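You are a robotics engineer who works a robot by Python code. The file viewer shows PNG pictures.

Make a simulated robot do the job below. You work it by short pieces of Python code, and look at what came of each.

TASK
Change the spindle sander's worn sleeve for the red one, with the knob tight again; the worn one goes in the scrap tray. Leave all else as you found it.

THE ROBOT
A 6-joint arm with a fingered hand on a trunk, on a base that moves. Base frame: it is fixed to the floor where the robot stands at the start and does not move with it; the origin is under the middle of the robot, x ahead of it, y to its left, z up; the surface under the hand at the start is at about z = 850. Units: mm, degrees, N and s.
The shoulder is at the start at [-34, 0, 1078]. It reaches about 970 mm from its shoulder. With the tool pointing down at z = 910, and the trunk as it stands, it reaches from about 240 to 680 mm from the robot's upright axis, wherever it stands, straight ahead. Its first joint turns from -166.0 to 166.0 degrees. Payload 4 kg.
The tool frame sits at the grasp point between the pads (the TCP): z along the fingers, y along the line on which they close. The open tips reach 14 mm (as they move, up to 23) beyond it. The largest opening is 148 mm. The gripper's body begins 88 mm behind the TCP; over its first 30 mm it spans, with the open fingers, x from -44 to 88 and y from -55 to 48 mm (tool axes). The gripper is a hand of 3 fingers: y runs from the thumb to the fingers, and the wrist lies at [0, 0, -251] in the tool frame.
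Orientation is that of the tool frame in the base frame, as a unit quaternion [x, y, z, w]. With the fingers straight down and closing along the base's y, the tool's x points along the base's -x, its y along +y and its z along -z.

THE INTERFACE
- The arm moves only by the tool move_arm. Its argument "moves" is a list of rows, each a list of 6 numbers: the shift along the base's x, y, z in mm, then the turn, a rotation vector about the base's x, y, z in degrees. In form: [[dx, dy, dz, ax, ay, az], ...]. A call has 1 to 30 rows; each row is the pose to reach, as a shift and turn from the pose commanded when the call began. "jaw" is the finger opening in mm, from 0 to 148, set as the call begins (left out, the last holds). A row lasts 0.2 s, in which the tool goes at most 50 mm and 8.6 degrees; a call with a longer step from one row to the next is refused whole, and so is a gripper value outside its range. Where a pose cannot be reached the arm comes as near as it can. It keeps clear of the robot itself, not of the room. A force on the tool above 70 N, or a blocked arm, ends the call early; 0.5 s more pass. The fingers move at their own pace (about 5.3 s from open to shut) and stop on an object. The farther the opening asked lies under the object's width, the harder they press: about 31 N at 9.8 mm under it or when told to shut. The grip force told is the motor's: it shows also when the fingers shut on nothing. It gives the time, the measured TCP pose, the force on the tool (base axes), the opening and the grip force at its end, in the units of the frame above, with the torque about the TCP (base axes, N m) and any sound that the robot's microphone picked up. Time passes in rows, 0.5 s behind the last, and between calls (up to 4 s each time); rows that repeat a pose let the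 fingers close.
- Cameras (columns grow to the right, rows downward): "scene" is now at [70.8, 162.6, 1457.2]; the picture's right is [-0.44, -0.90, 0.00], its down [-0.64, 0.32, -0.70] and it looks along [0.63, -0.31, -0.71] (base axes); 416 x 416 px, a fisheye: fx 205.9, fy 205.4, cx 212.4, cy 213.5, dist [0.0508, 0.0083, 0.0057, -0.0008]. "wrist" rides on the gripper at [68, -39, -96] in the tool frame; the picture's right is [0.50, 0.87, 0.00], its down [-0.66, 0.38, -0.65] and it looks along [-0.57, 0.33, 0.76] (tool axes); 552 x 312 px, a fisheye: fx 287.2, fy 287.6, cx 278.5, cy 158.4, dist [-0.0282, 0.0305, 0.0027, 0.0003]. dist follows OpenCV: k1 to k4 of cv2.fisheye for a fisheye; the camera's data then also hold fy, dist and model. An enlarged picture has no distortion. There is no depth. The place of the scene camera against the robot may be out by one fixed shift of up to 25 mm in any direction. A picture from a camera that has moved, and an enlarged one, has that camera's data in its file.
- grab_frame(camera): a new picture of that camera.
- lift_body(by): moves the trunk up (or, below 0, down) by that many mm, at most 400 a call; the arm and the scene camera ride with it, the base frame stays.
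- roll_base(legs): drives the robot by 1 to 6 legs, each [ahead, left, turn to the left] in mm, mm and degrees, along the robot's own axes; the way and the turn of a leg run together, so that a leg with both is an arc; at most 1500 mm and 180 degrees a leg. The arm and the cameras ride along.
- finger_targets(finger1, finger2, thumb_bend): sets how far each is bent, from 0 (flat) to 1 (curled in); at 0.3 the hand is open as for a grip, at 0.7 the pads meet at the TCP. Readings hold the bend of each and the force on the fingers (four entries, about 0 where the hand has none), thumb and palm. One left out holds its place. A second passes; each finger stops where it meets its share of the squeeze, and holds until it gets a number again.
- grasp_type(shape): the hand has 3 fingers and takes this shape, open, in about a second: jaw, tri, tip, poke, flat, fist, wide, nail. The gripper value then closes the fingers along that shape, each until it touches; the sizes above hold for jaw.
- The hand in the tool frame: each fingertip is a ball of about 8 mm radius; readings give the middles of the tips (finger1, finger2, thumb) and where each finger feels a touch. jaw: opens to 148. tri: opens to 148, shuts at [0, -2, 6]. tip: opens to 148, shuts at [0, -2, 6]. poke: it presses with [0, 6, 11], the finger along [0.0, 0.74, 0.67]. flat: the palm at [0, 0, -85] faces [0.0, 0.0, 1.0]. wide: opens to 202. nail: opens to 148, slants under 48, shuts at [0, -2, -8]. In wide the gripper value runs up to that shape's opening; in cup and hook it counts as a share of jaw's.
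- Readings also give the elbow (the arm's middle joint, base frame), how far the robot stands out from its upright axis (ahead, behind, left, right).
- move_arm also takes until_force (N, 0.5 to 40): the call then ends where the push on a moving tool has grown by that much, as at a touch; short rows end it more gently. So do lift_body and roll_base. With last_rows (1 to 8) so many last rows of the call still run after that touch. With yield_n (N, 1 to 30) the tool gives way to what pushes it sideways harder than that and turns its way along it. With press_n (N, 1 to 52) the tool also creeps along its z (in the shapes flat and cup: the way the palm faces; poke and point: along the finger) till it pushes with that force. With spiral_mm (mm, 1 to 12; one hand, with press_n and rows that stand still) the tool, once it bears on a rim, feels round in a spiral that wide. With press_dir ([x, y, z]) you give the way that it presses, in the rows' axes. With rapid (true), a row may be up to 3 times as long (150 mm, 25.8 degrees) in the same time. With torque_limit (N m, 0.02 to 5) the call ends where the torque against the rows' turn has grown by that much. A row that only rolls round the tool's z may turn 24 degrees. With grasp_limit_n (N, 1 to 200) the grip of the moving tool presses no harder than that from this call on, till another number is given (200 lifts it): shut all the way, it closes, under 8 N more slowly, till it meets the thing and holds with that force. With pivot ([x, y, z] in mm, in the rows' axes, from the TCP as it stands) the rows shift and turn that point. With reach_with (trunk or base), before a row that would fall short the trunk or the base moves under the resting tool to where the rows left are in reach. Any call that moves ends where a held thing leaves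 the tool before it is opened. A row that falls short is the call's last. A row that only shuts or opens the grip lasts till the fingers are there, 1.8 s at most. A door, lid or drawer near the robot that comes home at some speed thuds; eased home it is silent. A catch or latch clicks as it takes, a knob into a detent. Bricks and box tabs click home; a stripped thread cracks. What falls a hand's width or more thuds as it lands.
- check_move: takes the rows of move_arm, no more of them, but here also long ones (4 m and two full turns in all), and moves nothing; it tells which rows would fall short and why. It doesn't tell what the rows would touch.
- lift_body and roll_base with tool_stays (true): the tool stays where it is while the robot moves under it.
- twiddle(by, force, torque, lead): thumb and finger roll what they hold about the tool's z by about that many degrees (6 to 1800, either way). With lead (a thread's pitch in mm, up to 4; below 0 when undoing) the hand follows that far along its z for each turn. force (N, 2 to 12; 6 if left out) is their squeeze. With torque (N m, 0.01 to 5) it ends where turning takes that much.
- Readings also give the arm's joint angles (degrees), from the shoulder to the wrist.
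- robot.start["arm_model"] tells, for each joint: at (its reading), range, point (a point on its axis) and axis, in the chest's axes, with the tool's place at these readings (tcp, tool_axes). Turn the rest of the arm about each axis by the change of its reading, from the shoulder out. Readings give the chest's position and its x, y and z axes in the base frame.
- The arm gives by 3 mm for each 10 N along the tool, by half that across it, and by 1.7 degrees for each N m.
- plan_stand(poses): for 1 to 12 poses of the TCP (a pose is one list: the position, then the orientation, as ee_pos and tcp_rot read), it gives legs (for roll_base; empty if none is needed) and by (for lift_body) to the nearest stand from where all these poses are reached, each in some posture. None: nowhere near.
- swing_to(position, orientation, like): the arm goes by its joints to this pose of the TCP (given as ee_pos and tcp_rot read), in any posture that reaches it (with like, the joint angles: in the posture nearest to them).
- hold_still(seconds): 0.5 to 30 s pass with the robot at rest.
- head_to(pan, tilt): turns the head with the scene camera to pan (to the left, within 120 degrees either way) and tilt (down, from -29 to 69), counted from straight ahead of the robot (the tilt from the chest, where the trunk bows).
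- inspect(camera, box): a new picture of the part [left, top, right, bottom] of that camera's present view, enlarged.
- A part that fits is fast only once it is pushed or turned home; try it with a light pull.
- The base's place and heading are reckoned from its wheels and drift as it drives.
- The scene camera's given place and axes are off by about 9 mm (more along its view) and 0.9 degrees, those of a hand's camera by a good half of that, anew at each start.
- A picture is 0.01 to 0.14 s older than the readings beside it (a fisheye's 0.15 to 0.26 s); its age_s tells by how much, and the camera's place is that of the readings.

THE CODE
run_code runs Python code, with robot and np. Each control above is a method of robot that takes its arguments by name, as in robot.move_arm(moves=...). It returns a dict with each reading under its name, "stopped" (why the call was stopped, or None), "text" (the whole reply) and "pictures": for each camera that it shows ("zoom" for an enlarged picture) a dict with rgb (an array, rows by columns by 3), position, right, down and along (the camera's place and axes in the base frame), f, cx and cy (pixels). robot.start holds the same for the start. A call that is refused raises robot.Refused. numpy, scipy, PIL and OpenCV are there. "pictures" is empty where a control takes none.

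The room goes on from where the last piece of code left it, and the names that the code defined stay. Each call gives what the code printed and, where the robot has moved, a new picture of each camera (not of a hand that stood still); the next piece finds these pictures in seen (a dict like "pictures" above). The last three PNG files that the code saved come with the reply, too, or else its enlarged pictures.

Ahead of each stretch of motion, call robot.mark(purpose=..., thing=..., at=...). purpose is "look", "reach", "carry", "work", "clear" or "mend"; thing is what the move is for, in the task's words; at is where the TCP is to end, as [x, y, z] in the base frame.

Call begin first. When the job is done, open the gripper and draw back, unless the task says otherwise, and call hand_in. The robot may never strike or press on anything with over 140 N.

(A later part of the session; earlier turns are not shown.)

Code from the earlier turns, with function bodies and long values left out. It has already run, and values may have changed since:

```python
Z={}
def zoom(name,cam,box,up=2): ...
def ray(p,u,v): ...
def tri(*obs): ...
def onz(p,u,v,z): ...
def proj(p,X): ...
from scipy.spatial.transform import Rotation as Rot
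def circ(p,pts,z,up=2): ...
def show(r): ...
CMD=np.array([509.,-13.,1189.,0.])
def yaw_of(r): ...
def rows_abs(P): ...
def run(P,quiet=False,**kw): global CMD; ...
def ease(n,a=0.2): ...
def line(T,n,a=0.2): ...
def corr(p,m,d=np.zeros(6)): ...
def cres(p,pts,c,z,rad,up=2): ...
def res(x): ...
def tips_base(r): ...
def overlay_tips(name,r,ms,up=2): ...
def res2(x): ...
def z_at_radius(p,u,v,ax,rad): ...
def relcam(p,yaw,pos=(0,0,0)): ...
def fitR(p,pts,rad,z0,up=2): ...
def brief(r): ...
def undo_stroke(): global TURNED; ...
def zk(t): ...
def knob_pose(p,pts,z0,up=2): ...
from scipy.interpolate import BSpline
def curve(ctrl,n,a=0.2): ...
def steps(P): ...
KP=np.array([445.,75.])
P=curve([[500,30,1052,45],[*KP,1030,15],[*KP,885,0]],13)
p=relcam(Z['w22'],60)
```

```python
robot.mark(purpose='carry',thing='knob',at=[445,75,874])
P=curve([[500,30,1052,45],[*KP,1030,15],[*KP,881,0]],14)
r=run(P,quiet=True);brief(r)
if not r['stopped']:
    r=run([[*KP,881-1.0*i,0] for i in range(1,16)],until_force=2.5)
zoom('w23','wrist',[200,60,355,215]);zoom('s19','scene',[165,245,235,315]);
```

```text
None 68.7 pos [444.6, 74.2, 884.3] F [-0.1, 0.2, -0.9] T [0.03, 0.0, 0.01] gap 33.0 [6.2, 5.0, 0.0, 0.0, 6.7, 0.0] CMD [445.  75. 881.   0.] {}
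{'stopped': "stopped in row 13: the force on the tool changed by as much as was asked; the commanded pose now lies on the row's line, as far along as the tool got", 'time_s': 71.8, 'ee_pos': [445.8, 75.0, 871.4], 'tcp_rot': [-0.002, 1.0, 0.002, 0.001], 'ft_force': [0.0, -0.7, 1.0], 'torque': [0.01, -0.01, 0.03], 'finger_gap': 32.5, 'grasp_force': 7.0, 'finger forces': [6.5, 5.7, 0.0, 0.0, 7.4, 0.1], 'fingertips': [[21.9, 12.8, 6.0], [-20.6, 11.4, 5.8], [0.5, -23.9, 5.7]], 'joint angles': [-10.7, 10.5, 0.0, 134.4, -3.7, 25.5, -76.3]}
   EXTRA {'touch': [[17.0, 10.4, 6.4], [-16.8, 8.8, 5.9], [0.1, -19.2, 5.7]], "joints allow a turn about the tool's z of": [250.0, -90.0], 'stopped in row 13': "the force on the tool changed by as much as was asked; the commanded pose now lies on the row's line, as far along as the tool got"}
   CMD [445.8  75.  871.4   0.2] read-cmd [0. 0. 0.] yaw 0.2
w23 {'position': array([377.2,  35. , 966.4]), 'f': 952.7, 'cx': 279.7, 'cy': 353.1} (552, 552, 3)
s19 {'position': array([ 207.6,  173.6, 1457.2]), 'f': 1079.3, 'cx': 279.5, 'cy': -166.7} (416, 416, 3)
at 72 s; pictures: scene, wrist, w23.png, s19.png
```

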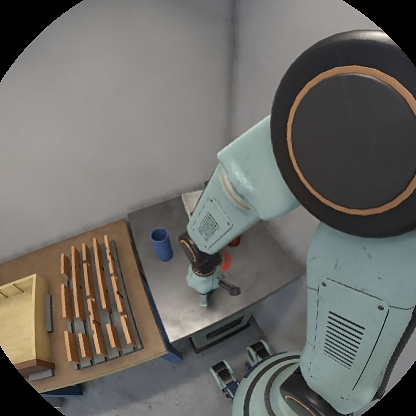

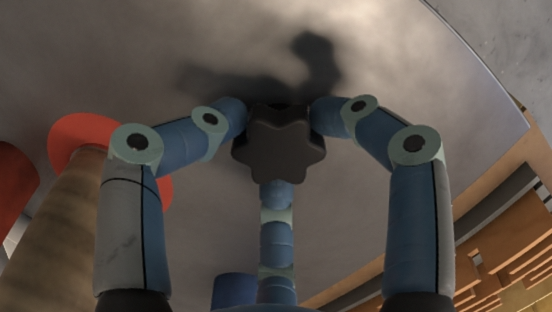

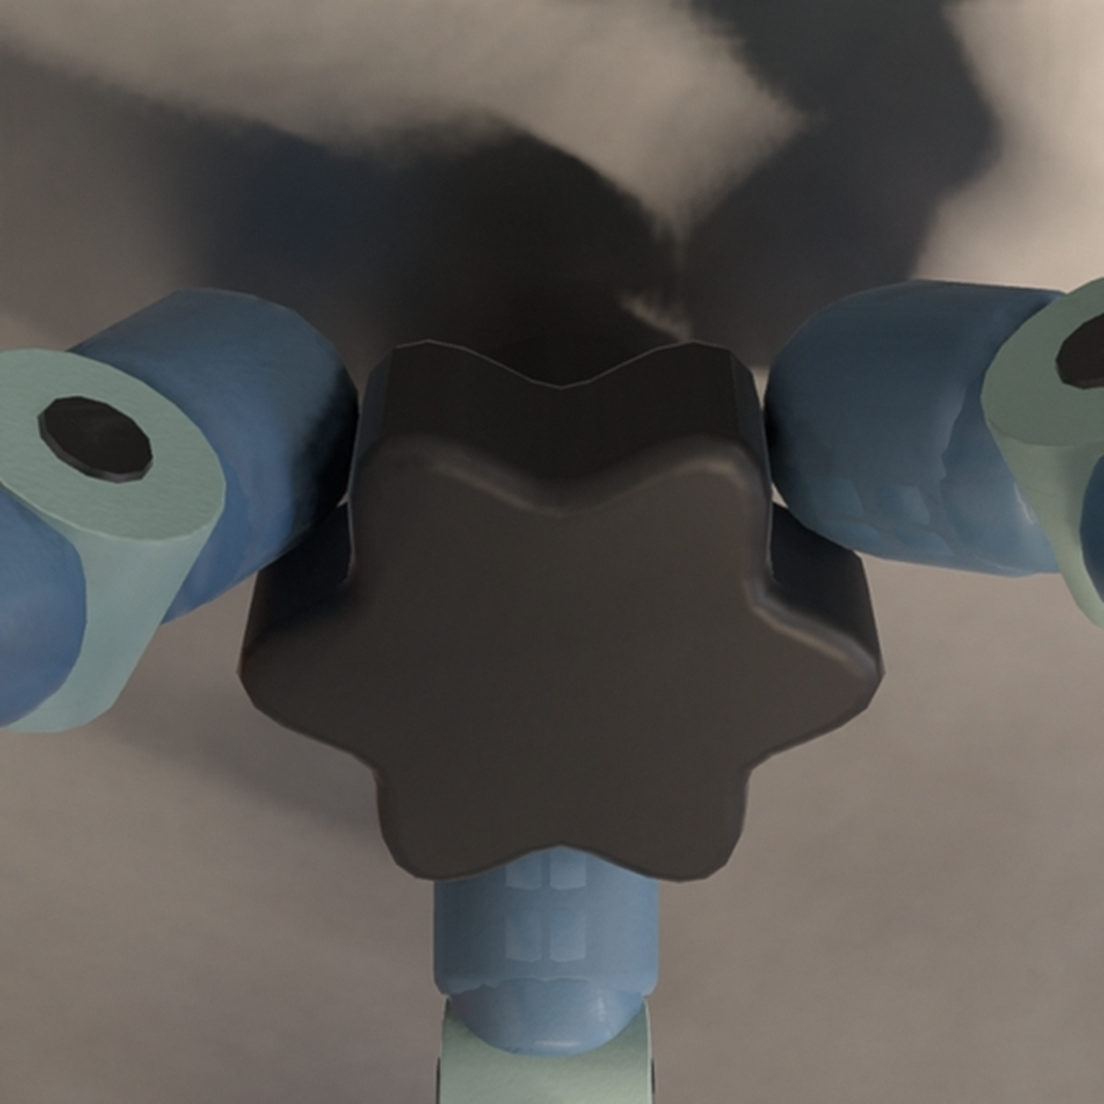

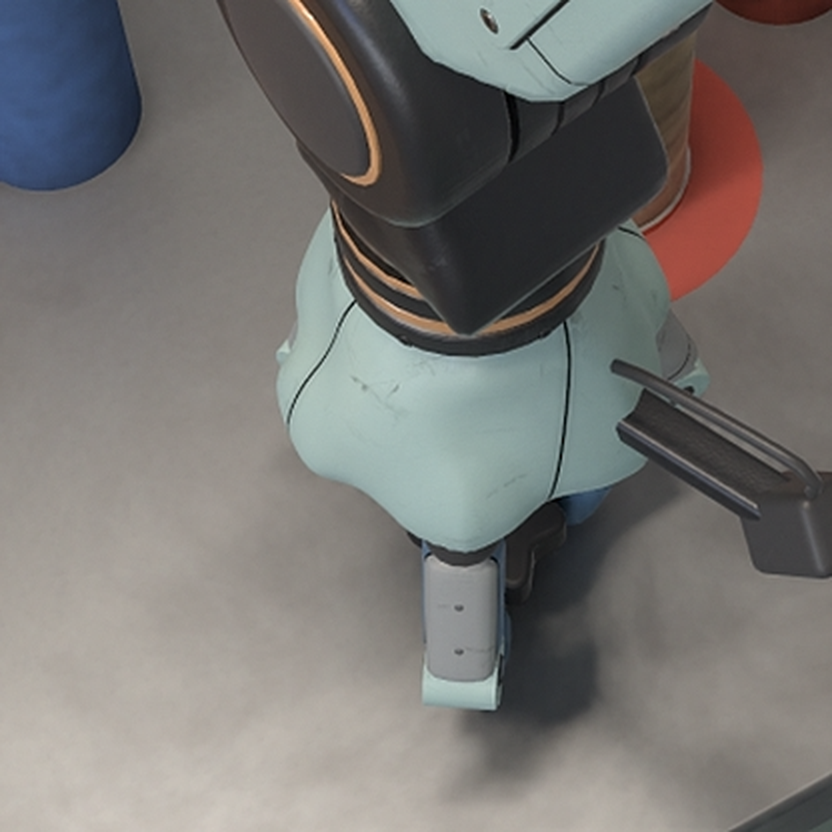

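```python
CMD=np.array([445.,75,871.4,0]); KZ=871.4
_run=run
def run(P,quiet=False,**kw):
    global CMD
    C0=CMD.copy();r=_run(P,quiet=True,**kw)
    if r['stopped'] and "row's line" in r['stopped'] and 'until_force' in kw:
        A=np.array([C0]+[np.array(p,float) for p in P]);t=np.linspace(0,len(A)-1,2000);S=np.stack([np.interp(t,np.arange(len(A)),A[:,j]) for j in range(4)],1)
        CMD=S[np.argmin(np.linalg.norm(S[:,:3]-r['ee_pos'],axis=1))].copy()
    if not quiet: show(r); print('   CMD',CMD.round(1),'read-cmd',(np.array(r['ee_pos'])-CMD[:3]).round(1),'yaw',round(yaw_of(r),1))
    return r
AX=np.array([541.3,-8.6])
robot.mark(purpose='clear',thing='knob',at=[445,75,871])
r=run([CMD.copy()],jaw=48,quiet=True);brief(r)
robot.mark(purpose='reach',thing='washer',at=[541,-8.5,1000])
P=curve([[*KP,1000,0],[*KP,1050,0],[*AX,1050,0],[*AX,1000,0]],14);print(steps(P));
r=run(P)
zoom('w24','wrist',[200,40,355,195]);zoom('s20','scene',[175,215,255,305]);
```

```text
None 72.8 pos [445.8, 75.0, 871.1] F [-0.05, 0.23, 0.49] T [0.01, 0.0, 0.01] gap 46.1 [0.1, 0.0, 0.0, 0.1, 0.0, 0.0] CMD [445.   75.  871.4   0. ] {}
(np.float64(28.7), np.float64(0.0))
{'stopped': None, 'time_s': 76.0, 'ee_pos': [542.1, -6.9, 998.1], 'tcp_rot': [-0.002, 1.0, 0.002, 0.001], 'ft_force': [0.4, -0.3, -0.1], 'torque': [-0.01, -0.03, -0.02], 'finger_gap': 46.1, 'grasp_force': 0.0, 'finger forces': [0.1, 0.0, 0.1, 0.0, 0.0, 0.1], 'fingertips': [[27.6, 16.0, 5.6], [-28.0, 16.8, 6.0], [-0.2, -31.9, 6.2]], 'joint angles': [2.9, 6.4, 0.0, 110.9, 0.9, 53.1, -93.6]}
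   EXTRA {"joints allow a turn about the tool's z of": [260.0, -80.0]}
   CMD [ 541.3   -8.6 1000.     0. ] read-cmd [ 0.8  1.7 -1.9] yaw 0.2
w24 {'position': array([ 473.7,  -47.9, 1094.4]), 'f': 932.4, 'cx': 279.6, 'cy': 424.9} (552, 552, 3)
s20 {'position': array([ 207.6,  173.6, 1457.2]), 'f': 882.8, 'cx': 195.4, 'cy': -6.5} (416, 416, 3)
at 76 s; pictures: scene, wrist, w24.png, s20.png
```

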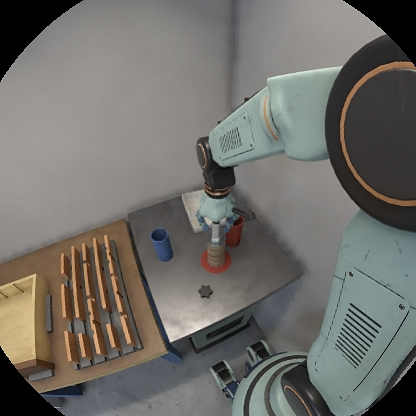

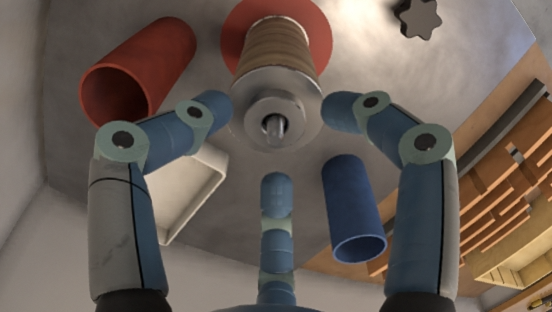

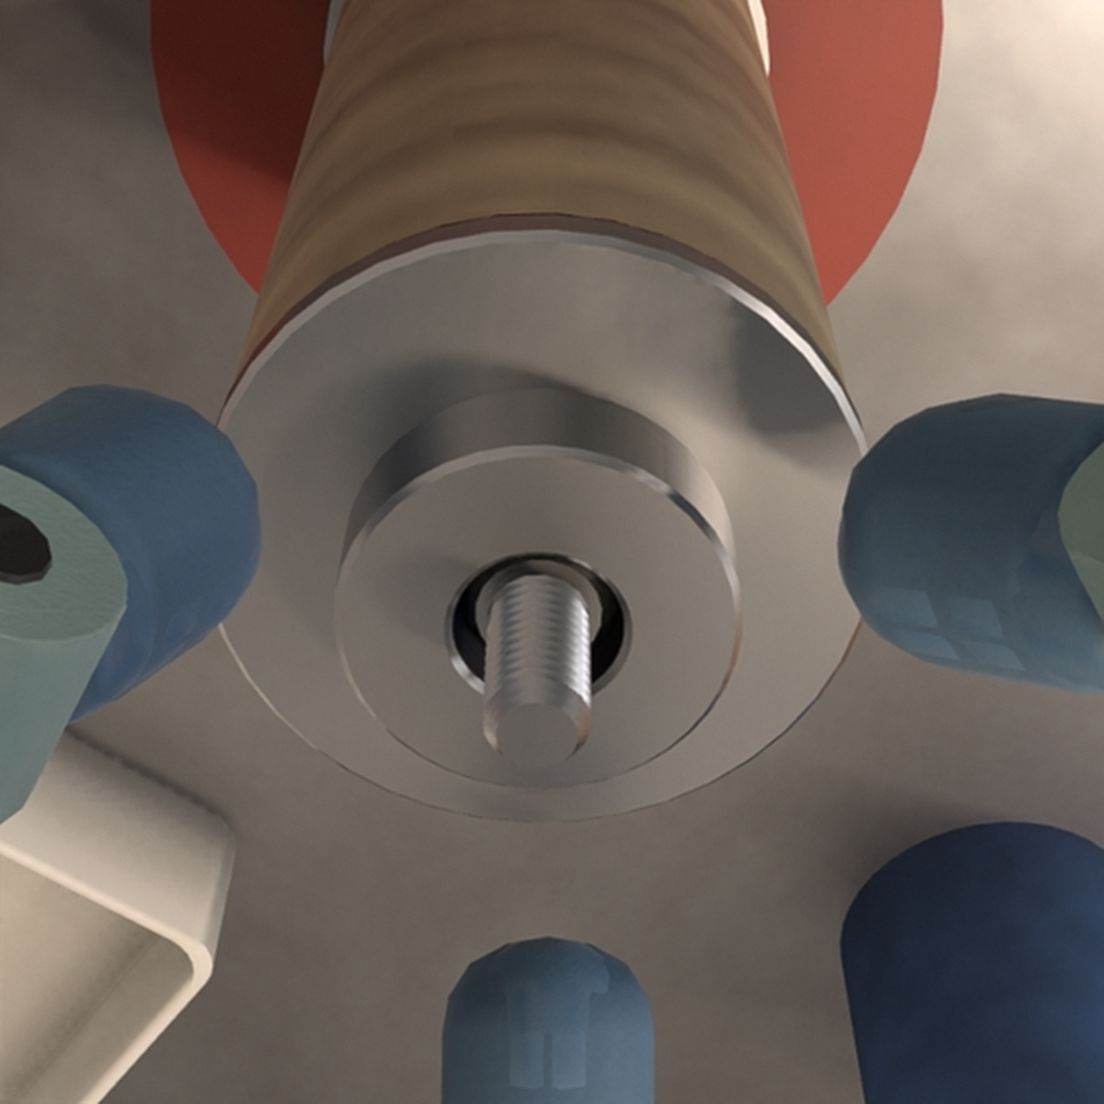

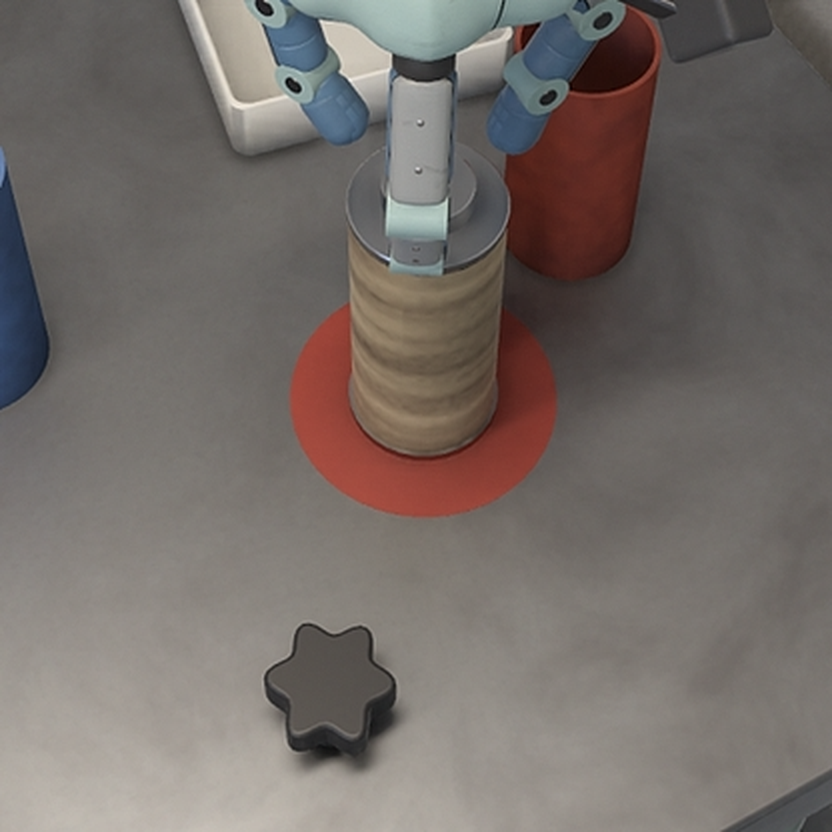

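```python
p=relcam(Z['w24'],0)
w24=[(222,420),(290,320),(410,250),(545,229),(680,255),(790,325),(862,435),(860,625),(790,730),(680,795),(540,822),(400,797),(290,728),(222,630)]
f=fitR(p,w24,27.6,-30);print(f);c=f[0]
hub24=[(336,610),(360,530),(440,465),(545,445),(650,470),(720,535),(742,620),(715,705),(640,765),(540,787),(440,766),(365,705)]
for z in (c[2]+8,c[2]+9,c[2]+10,c[2]+11): print(z,circ(p,hub24,z))
print('foot',circ(p,[(352,510),(390,445),(460,402),(545,388),(630,403),(700,455),(730,520)],c[2]+.6))
hole=[(445,625),(470,575),(540,552),(608,577),(632,630),(600,690),(480,692)]
print('hole',circ(p,hole,c[2]+10))
st=[(495,737),(510,711),(537,703),(565,713),(578,738),(562,762),(537,769),(510,761)]
for z in (c[2]+24,c[2]+25,c[2]+26): print('stud',z,circ(p,st,z))
zoom('w25','wrist',[70,10,205,145]);
```

```text
(array([  1.12,  -0.59, -30.9 ]), np.float64(0.21))
-22.9 (array([ 2.1,  0.1, 16. ]), 0.14)
-21.9 (array([ 1.5, -0.2, 15.9]), 0.14)
-20.9 (array([ 1. , -0.5, 15.8]), 0.14)
-19.9 (array([ 0.4, -0.9, 15.6]), 0.13)
foot (array([ 1.2, -0.4, 15.8]), 0.16)
hole (array([ 1.4, -0.4,  7.3]), 0.06)
stud -6.899999999999999 (array([ 1. , -0.6,  2.9]), 0.03)
stud -5.899999999999999 (array([ 0.3, -0.9,  2.9]), 0.03)
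stud -4.899999999999999 (array([-0.3, -1.3,  2.9]), 0.03)
w25 {'position': array([ 473.7,  -47.9, 1094.4]), 'f': 737.2, 'cx': 745.1, 'cy': 558.3} (552, 552, 3)
at 76 s; pictures: w25.png
```

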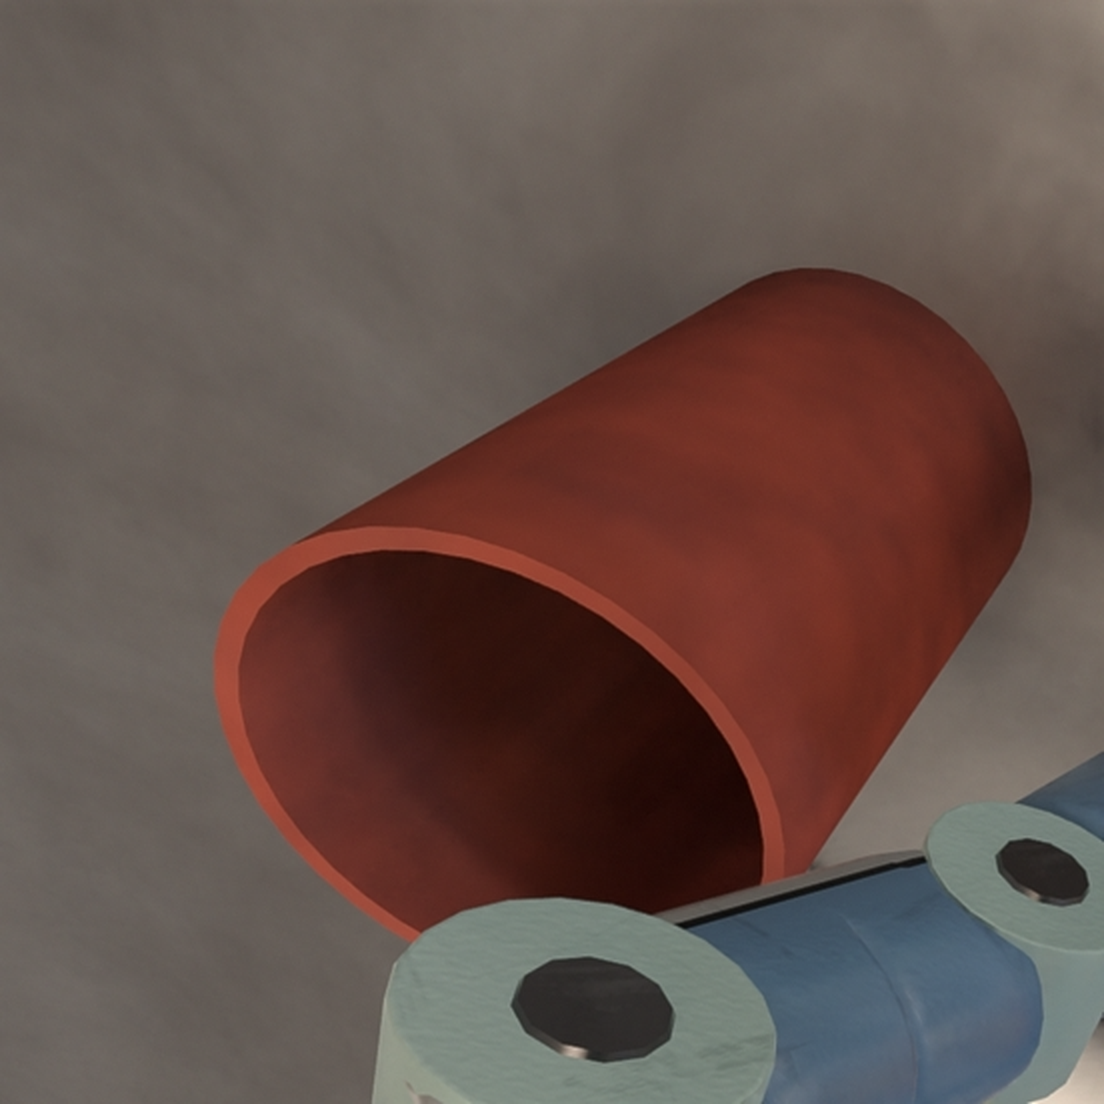

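```python
def bias(yaw): return Rot.from_euler('z',yaw-60,degrees=True).apply([-0.6,0.9,0])[:2]
rt25=[(420,940),(330,885),(250,785),(215,675),(240,595),(300,543),(385,526),(500,545),(620,608),(720,700),(772,800),(784,870)]
print('red top',fitR(relcam(Z['w25'],0,CMD[:3]),rt25[1:],27.3,960),'bottom',fitR(relcam(Z['w25'],0,CMD[:3]),[(760,280),(810,268),(880,282),(950,330),(1005,400),(1031,480),(1022,540)],27.3,846))
robot.mark(purpose='reach',thing='washer',at=[541.5,-9,984])
r=run(line([541.8,-9.6,988,0],3,0.3),jaw=38,quiet=True);brief(r)
r=run([[541.8,-9.6,988-0.8*i,0] for i in range(1,11)],until_force=2.5)
zoom('w26','wrist',[200,60,355,215]);zoom('s21','scene',[195,215,240,260]);
```

```text
red top (array([588.04, -99.76, 960.15]), np.float64(0.25)) bottom (array([ 588.36, -100.52,  846.4 ]), np.float64(0.25))
None 77.0 pos [542.3, -9.0, 988.5] F [-0.4, 1.6, 1.9] T [0.06, 0.05, 0.0] gap 36.9 [1.8, 0.2, 0.0, 0.0, 0.0, 0.1] CMD [541.8  -9.6 988.    0. ] {}
{'stopped': "stopped in row 2: the force on the tool changed by as much as was asked; the commanded pose now lies on the row's line, as far along as the tool got", 'time_s': 78.0, 'ee_pos': [541.9, -9.0, 988.5], 'tcp_rot': [-0.002, 1.0, 0.002, 0.001], 'ft_force': [0.8, 0.2, 0.5], 'torque': [-0.02, -0.01, -0.01], 'finger_gap': 37.2, 'grasp_force': 0.0, 'finger forces': [0.1, 0.9, 0.0, 0.0, 0.0, 0.1], 'fingertips': [[23.2, 12.9, 6.0], [-24.2, 13.1, 5.6], [-0.5, -27.3, 6.1]], 'joint angles': [3.1, 7.4, 0.0, 111.7, 1.0, 51.3, -93.8]}
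   EXTRA {'touch': [None, [-23.1, 14.3, 16.1], None], "joints allow a turn about the tool's z of": [260.0, -70.0], 'stopped in row 2': "the force on the tool changed by as much as was asked; the commanded pose now lies on the row's line, as far along as the tool got"}
   CMD [541.8  -9.6 988.    0. ] read-cmd [0.1 0.6 0.5] yaw 0.2
w26 {'position': array([ 474.7,  -49.4, 1083.9]), 'f': 952.7, 'cx': 279.7, 'cy': 353.1} (552, 552, 3)
s21 {'position': array([ 207.7,  173.6, 1457.2]), 'f': 1551.9, 'cx': 168.0, 'cy': 22.9} (416, 416, 3)
at 78 s; pictures: scene, wrist, w26.png, s21.png
```

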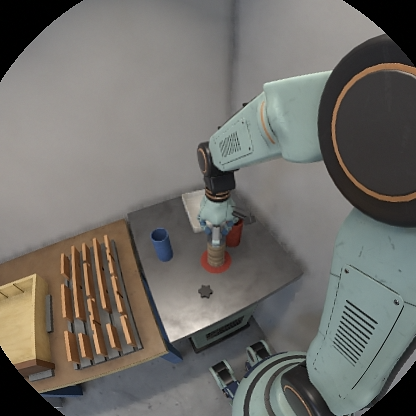

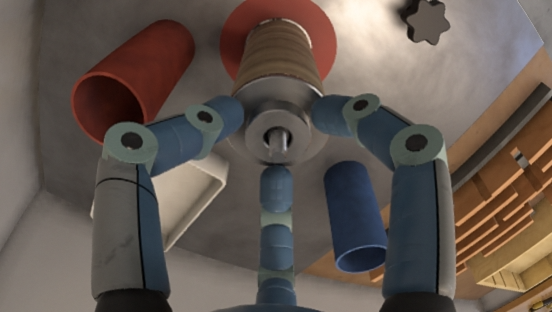

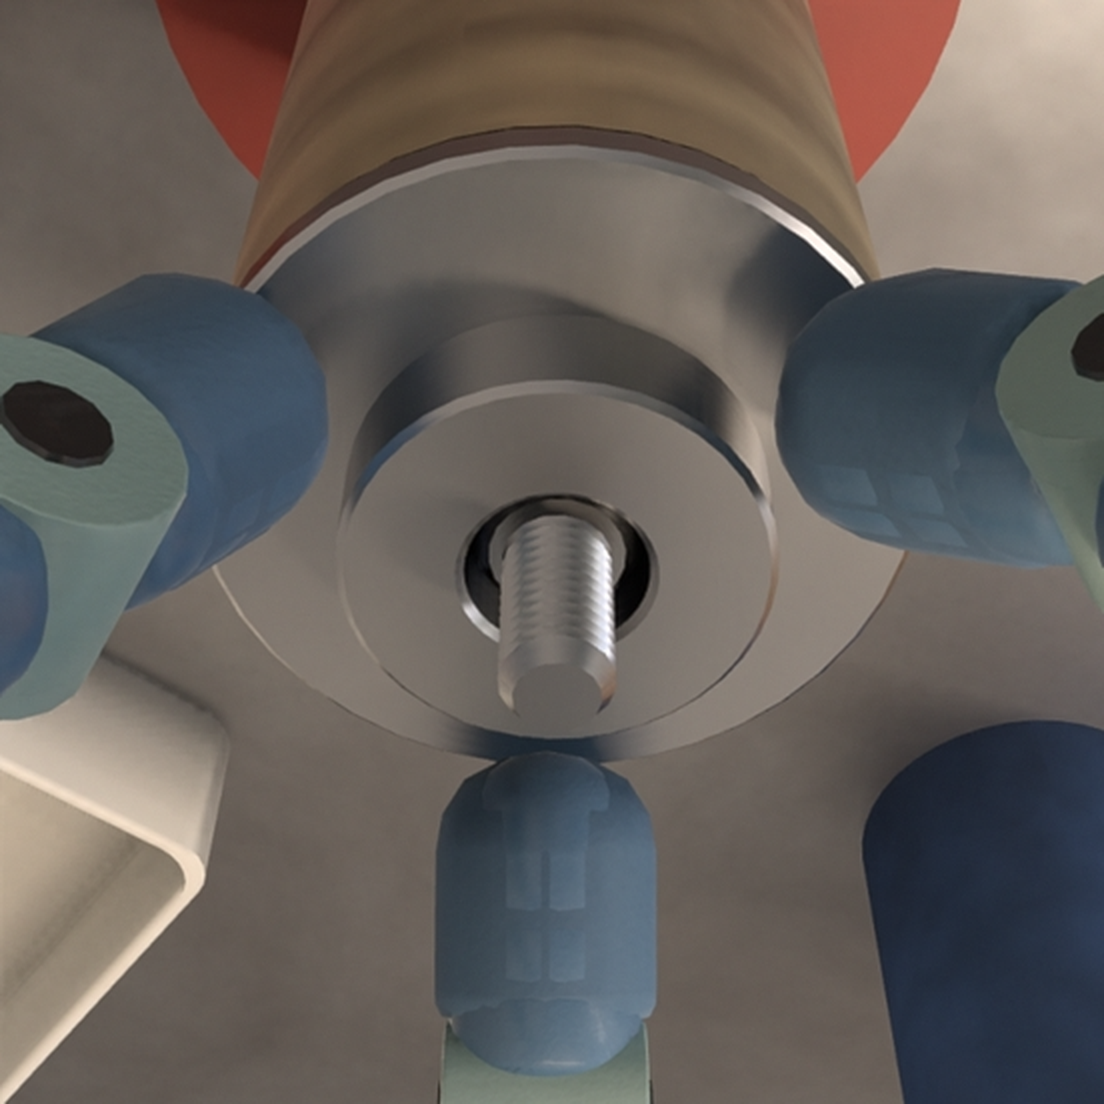

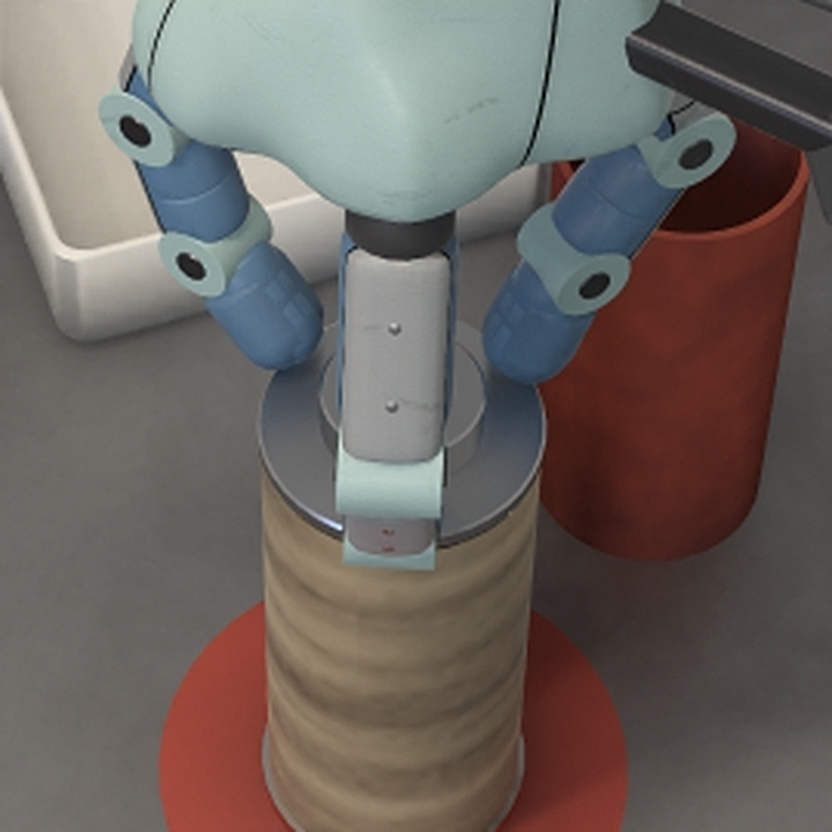

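```python
p=relcam(Z['w26'],0)
print('hub',fitR(p,[(338,555),(360,475),(440,405),(560,380),(680,408),(755,480),(779,560),(750,650),(670,715),(560,739),(450,718),(368,650)],15.8,-10))
robot.mark(purpose='reach',thing='washer',at=[541.5,-9,988])
r=run([[541.6,-9.4,987.6,0]]*4,jaw=0,grasp_limit_n=7)
zoom('w27','wrist',[200,60,355,215]);
```

```text
hub (array([ 0.68,  0.99, -9.71]), np.float64(0.16))
{'stopped': None, 'time_s': 79.3, 'ee_pos': [541.6, -9.7, 987.1], 'tcp_rot': [-0.002, 1.0, 0.002, 0.001], 'ft_force': [-1.0, -0.4, 1.3], 'torque': [-0.02, 0.01, -0.02], 'finger_gap': 29.6, 'grasp_force': 7.4, 'finger forces': [7.7, 4.0, 0.1, 0.0, 6.8, 0.0], 'fingertips': [[17.8, 10.4, 6.4], [-20.2, 10.9, 4.9], [0.0, -21.4, 5.9]], 'joint angles': [3.2, 7.3, 0.0, 111.8, 0.9, 51.3, -93.8]}
   EXTRA {'mean force': [-1.26, 0.1, 1.88], 'touch': [[13.5, 7.7, 7.2], [-14.0, 9.5, 6.7], [-0.7, -16.0, 7.2]], "joints allow a turn about the tool's z of": [260.0, -70.0]}
   CMD [541.6  -9.4 987.6   0. ] read-cmd [ 0.  -0.3 -0.5] yaw 0.2
w27 {'position': array([ 473.4,  -49.7, 1084.3]), 'f': 952.7, 'cx': 279.7, 'cy': 353.1} (552, 552, 3)
at 79 s; pictures: scene, wrist, w27.png
```

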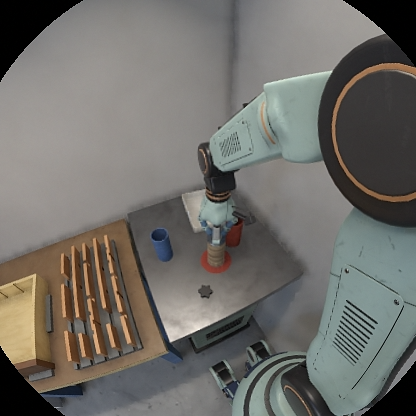

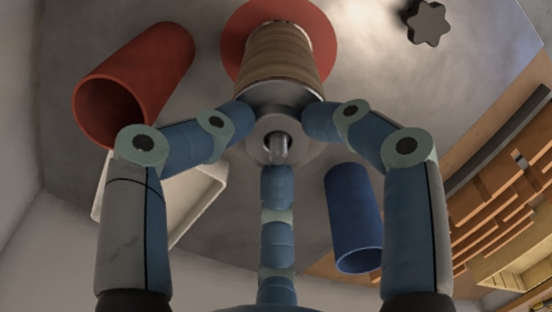

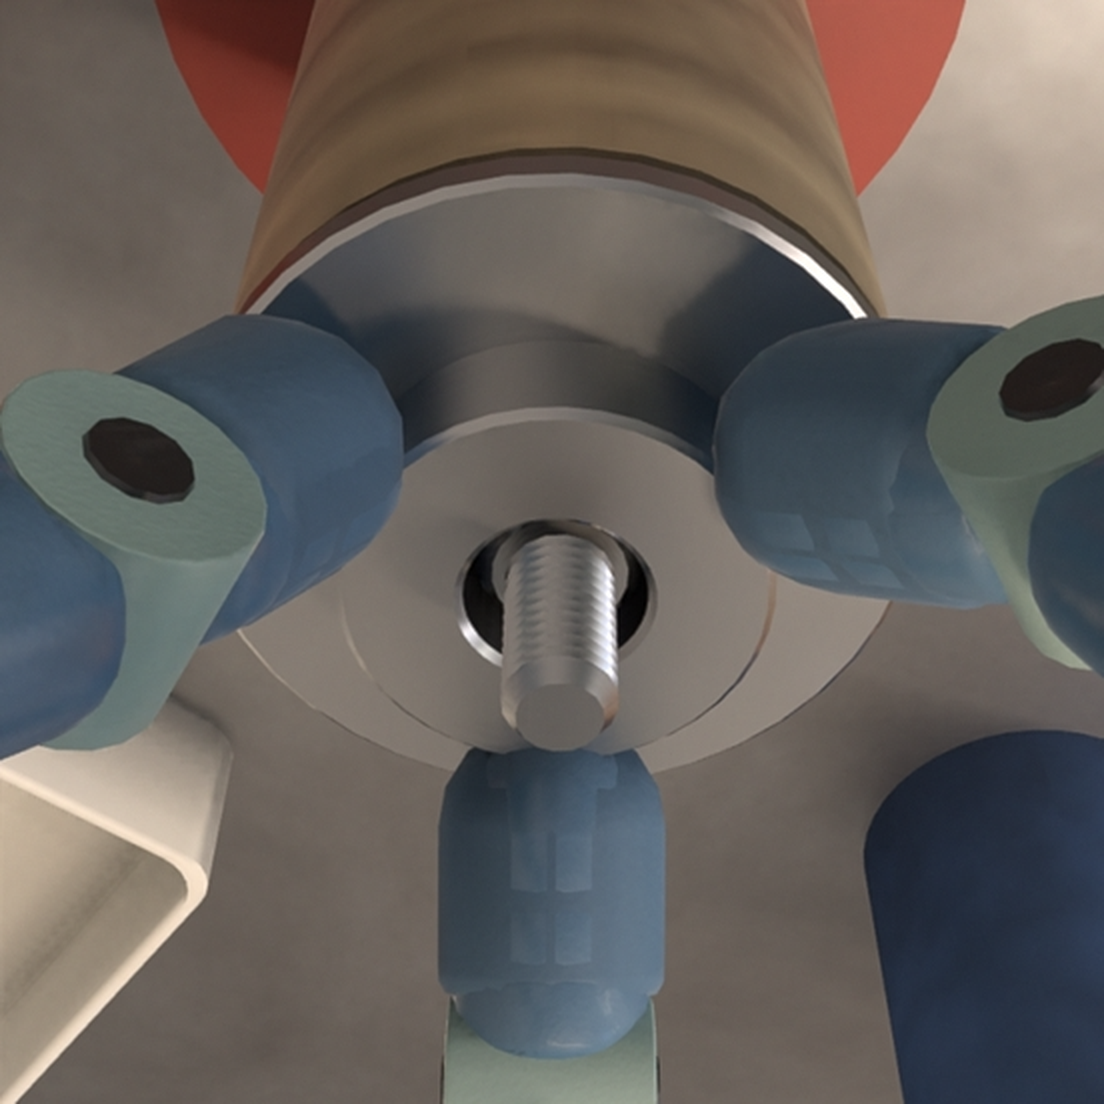

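```python
robot.mark(purpose='carry',thing='washer',at=[541.5,-9,1003])
r=run(line([541.6,-9.4,1003,0],5,0.25))
zoom('w28','wrist',[200,60,355,215]);zoom('s22','scene',[195,215,240,260]);
```

```text
{'stopped': 'stopped in row 5: the held thing left the tool; the commanded pose is now the measured one', 'time_s': 80.7, 'ee_pos': [542.0, -9.2, 1003.0], 'tcp_rot': [-0.002, 1.0, 0.002, 0.002], 'ft_force': [-1.0, -0.4, -0.2], 'torque': [-0.01, -0.02, -0.02], 'finger_gap': 23.1, 'grasp_force': 0.0, 'finger forces': [0.0, 0.0, 0.0, 0.0, 0.0, 0.1], 'fingertips': [[14.3, 8.0, 5.2], [-17.1, 9.8, 5.6], [-0.2, -17.4, 5.5]], 'joint angles': [3.2, 6.3, 0.0, 110.5, 0.9, 53.5, -93.8]}
   EXTRA {"joints allow a turn about the tool's z of": [260.0, -70.0], 'stopped in row 5': 'the held thing left the tool; the commanded pose is now the measured one'}
   CMD [ 542.    -9.2 1003.     0.2] read-cmd [0. 0. 0.] yaw 0.2
w28 {'position': array([ 474.3,  -49.4, 1098.6]), 'f': 952.7, 'cx': 279.7, 'cy': 353.1} (552, 552, 3)
s22 {'position': array([ 207.6,  173.6, 1457.2]), 'f': 1551.9, 'cx': 168.0, 'cy': 22.9} (416, 416, 3)
at 81 s; pictures: scene, wrist, w28.png, s22.png
```

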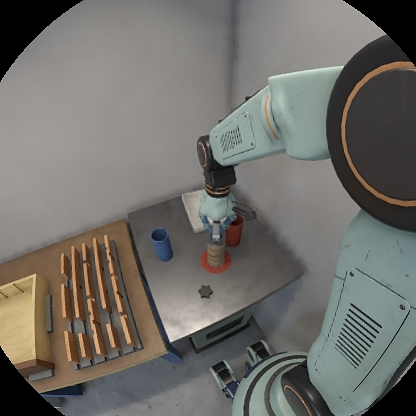

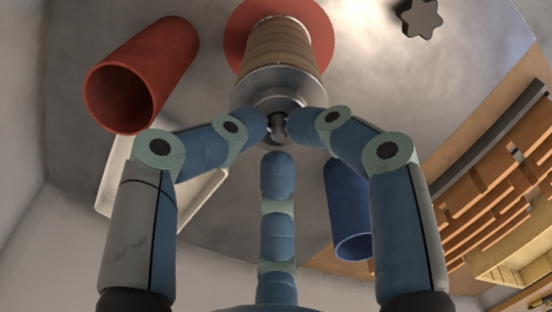

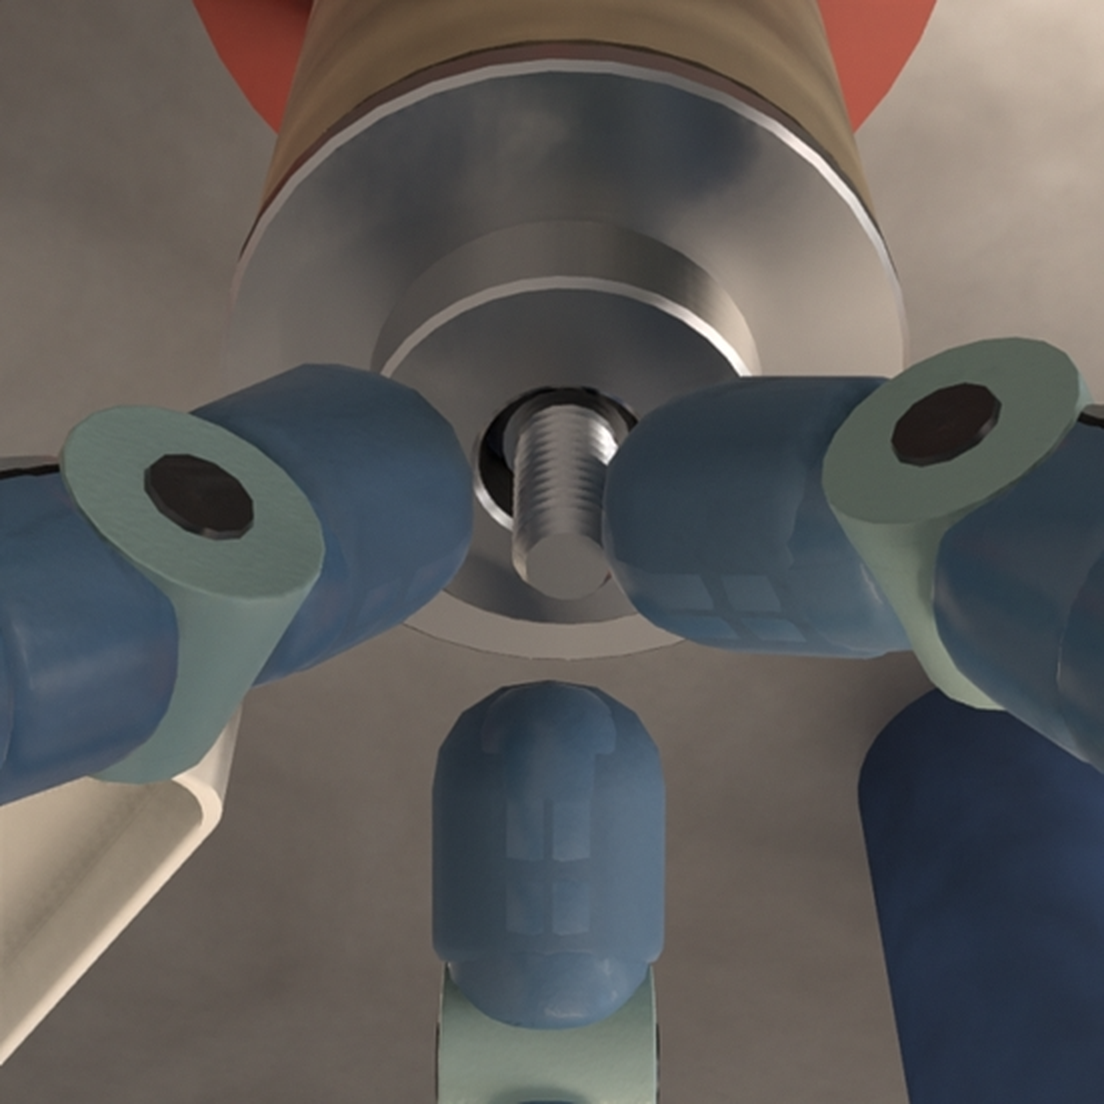

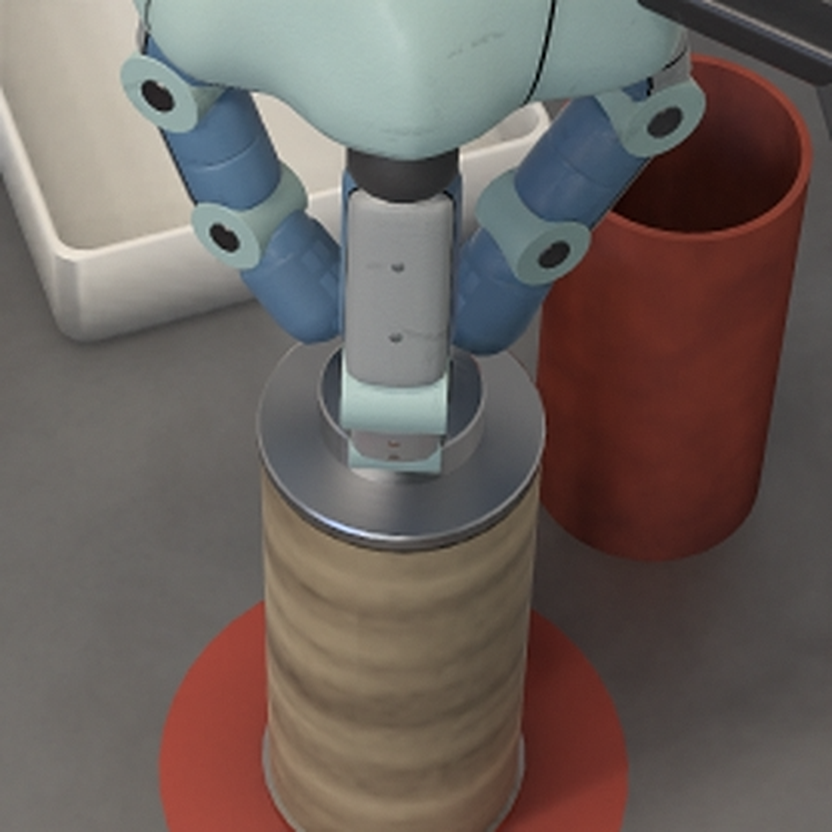

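```python
robot.mark(purpose='mend',thing='washer',at=[541.5,-9,1003])
r=robot.grasp_type(shape='nail');show(r)
r=run([CMD.copy()],jaw=42)
if r['finger_gap']>46: r=run([CMD.copy()],jaw=42)
zoom('w29','wrist',[100,30,456,260]);zoom('s23','scene',[190,205,245,260]);
```

```text
{'stopped': None, 'time_s': 82.0, 'ee_pos': [542.1, -9.2, 1002.9], 'tcp_rot': [-0.002, 1.0, 0.002, 0.001], 'ft_force': [0.0, 0.2, -0.2], 'torque': [-0.01, 0.0, 0.02], 'finger_gap': 138.6, 'grasp_force': 0.0, 'finger forces': [0.1, 0.0, 0.0, 0.0, 0.1, 0.0], 'fingertips': [[69.1, 40.5, 6.6], [-67.1, 38.8, 8.2], [-0.6, -79.2, 6.2]], 'joint angles': [3.2, 6.3, 0.0, 110.5, 0.9, 53.5, -93.8]}
{'stopped': None, 'time_s': 84.8, 'ee_pos': [542.1, -9.3, 1002.9], 'tcp_rot': [-0.002, 1.0, 0.002, 0.001], 'ft_force': [-0.2, 0.7, 0.7], 'torque': [-0.02, 0.02, 0.03], 'finger_gap': 41.6, 'grasp_force': 0.1, 'finger forces': [0.0, 0.1, 0.0, 0.0, 0.1, 0.0], 'fingertips': [[23.4, 14.1, -8.6], [-22.9, 12.9, -8.4], [0.0, -30.2, -9.6]], 'joint angles': [3.2, 6.3, 0.0, 110.5, 0.9, 53.5, -93.8]}
   EXTRA {'mean force': [0.14, 0.08, 0.14], "joints allow a turn about the tool's z of": [260.0, -70.0]}
   CMD [ 542.    -9.2 1003.     0.2] read-cmd [ 0.1 -0.1 -0.1] yaw 0.2
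w29 {'position': array([ 474.5,  -49.4, 1098.6]), 'f': 352.2, 'cx': 276.8, 'cy': 299.0} (552, 552, 3)
s23 {'position': array([ 207.7,  173.6, 1457.2]), 'f': 1524.8, 'cx': 168.7, 'cy': 63.3} (416, 416, 3)
at 85 s; pictures: scene, wrist, w29.png, s23.png
```

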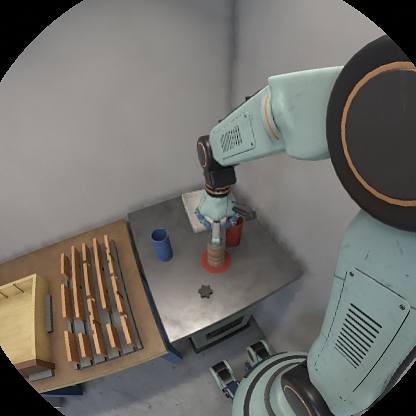

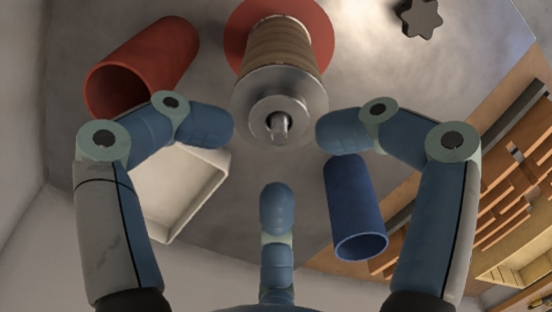

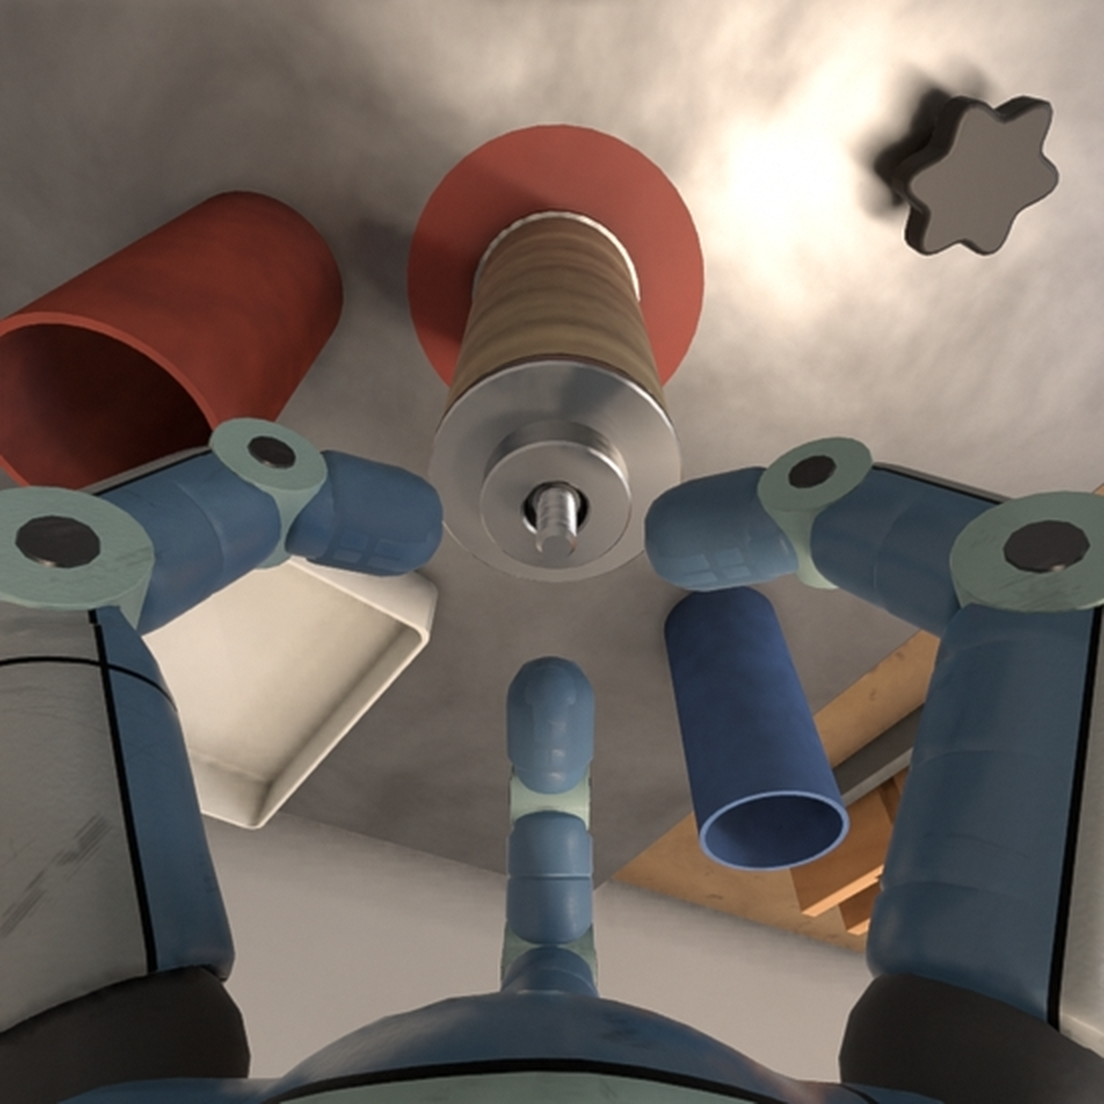

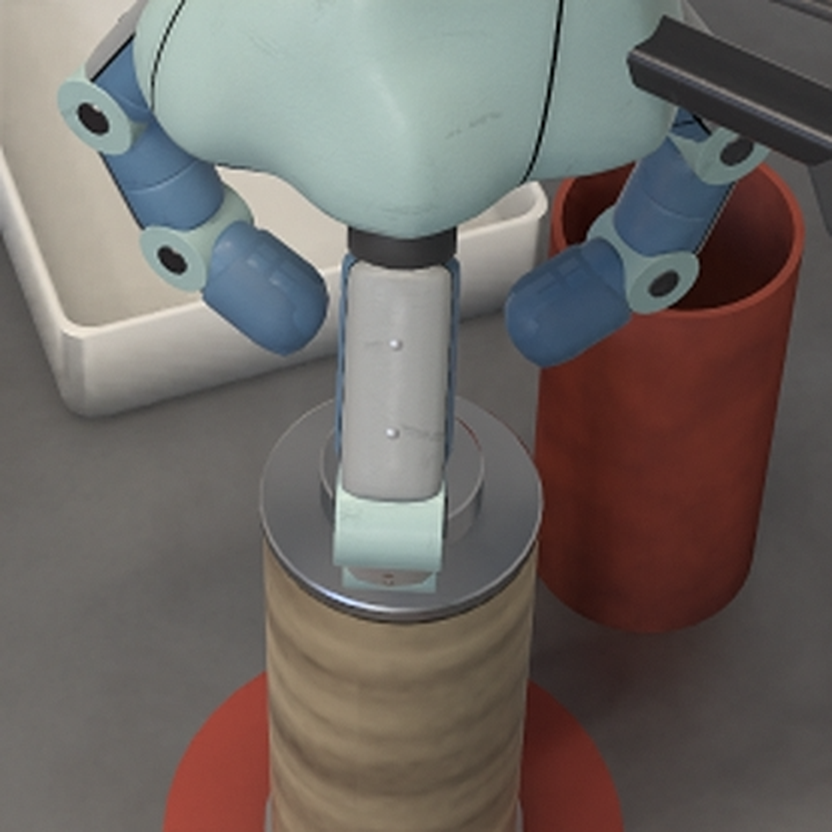

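```python
p=relcam(Z['w28'],0)
st=onz(p,565/2,566/2,-10.4)[:2]-bias(0);print('stud',st)
print('hub',fitR(p,[(382,367),(440,312),(500,285),(567,276),(640,288),(700,320),(750,375),(450,595),(567,624),(640,612)],15.8,-24)[0][:2]-bias(0))
AX=CMD[:2]+st;print(AX)
assert np.linalg.norm(st)<2
robot.mark(purpose='mend',thing='washer',at=[541.5,-7,974])
W=AX+[0,2]
r=run(line([*W,980,0],4,0.3),quiet=True,until_force=4);brief(r)
if not r['stopped']: r=run([[*W,980-0.9*i,0] for i in range(1,13)],until_force=2.5)
zoom('w30','wrist',[190,70,365,245]);zoom('s24','scene',[195,215,240,260]);
```

```text
stud [-0.07942286  0.43038476]
hub [-0.05942286  0.35038476]
[541.92057714  -8.76961524]
None 86.2 pos [542.3, -7.3, 980.2] F [0.6, -0.1, -0.1] T [0.0, -0.01, 0.0] gap 41.6 [0.0, 0.0, 0.0, 0.0, 0.0, 0.1] CMD [541.9  -6.8 980.    0. ] {}
{'stopped': "stopped in row 10: the force on the tool changed by as much as was asked; the commanded pose now lies on the row's line, as far along as the tool got", 'time_s': 88.8, 'ee_pos': [542.3, -6.8, 972.8], 'tcp_rot': [-0.002, 1.0, 0.002, 0.001], 'ft_force': [0.8, -0.2, 0.5], 'torque': [0.0, 0.02, -0.01], 'finger_gap': 41.5, 'grasp_force': 0.0, 'finger forces': [0.5, 0.2, 0.0, 0.1, 0.0, 0.1], 'fingertips': [[24.6, 13.6, -7.7], [-24.6, 13.8, -7.5], [0.2, -29.1, -7.7]], 'joint angles': [2.8, 8.7, 0.0, 112.7, 0.9, 49.0, -93.5]}
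   EXTRA {'touch': [[22.2, 10.5, -0.2], None, None], "joints allow a turn about the tool's z of": [260.0, -80.0], 'stopped in row 10': "the force on the tool changed by as much as was asked; the commanded pose now lies on the row's line, as far along as the tool got"}
   CMD [541.9  -6.8 972.8   0. ] read-cmd [ 0.4 -0.   0. ] yaw 0.2
w30 {'position': array([ 475.1,  -46.3, 1068.9]), 'f': 844.4, 'cx': 279.0, 'cy': 278.8} (552, 552, 3)
s24 {'position': array([ 207.6,  173.5, 1457.2]), 'f': 1551.9, 'cx': 168.0, 'cy': 22.9} (416, 416, 3)
at 89 s; pictures: scene, wrist, w30.png, s24.png
```

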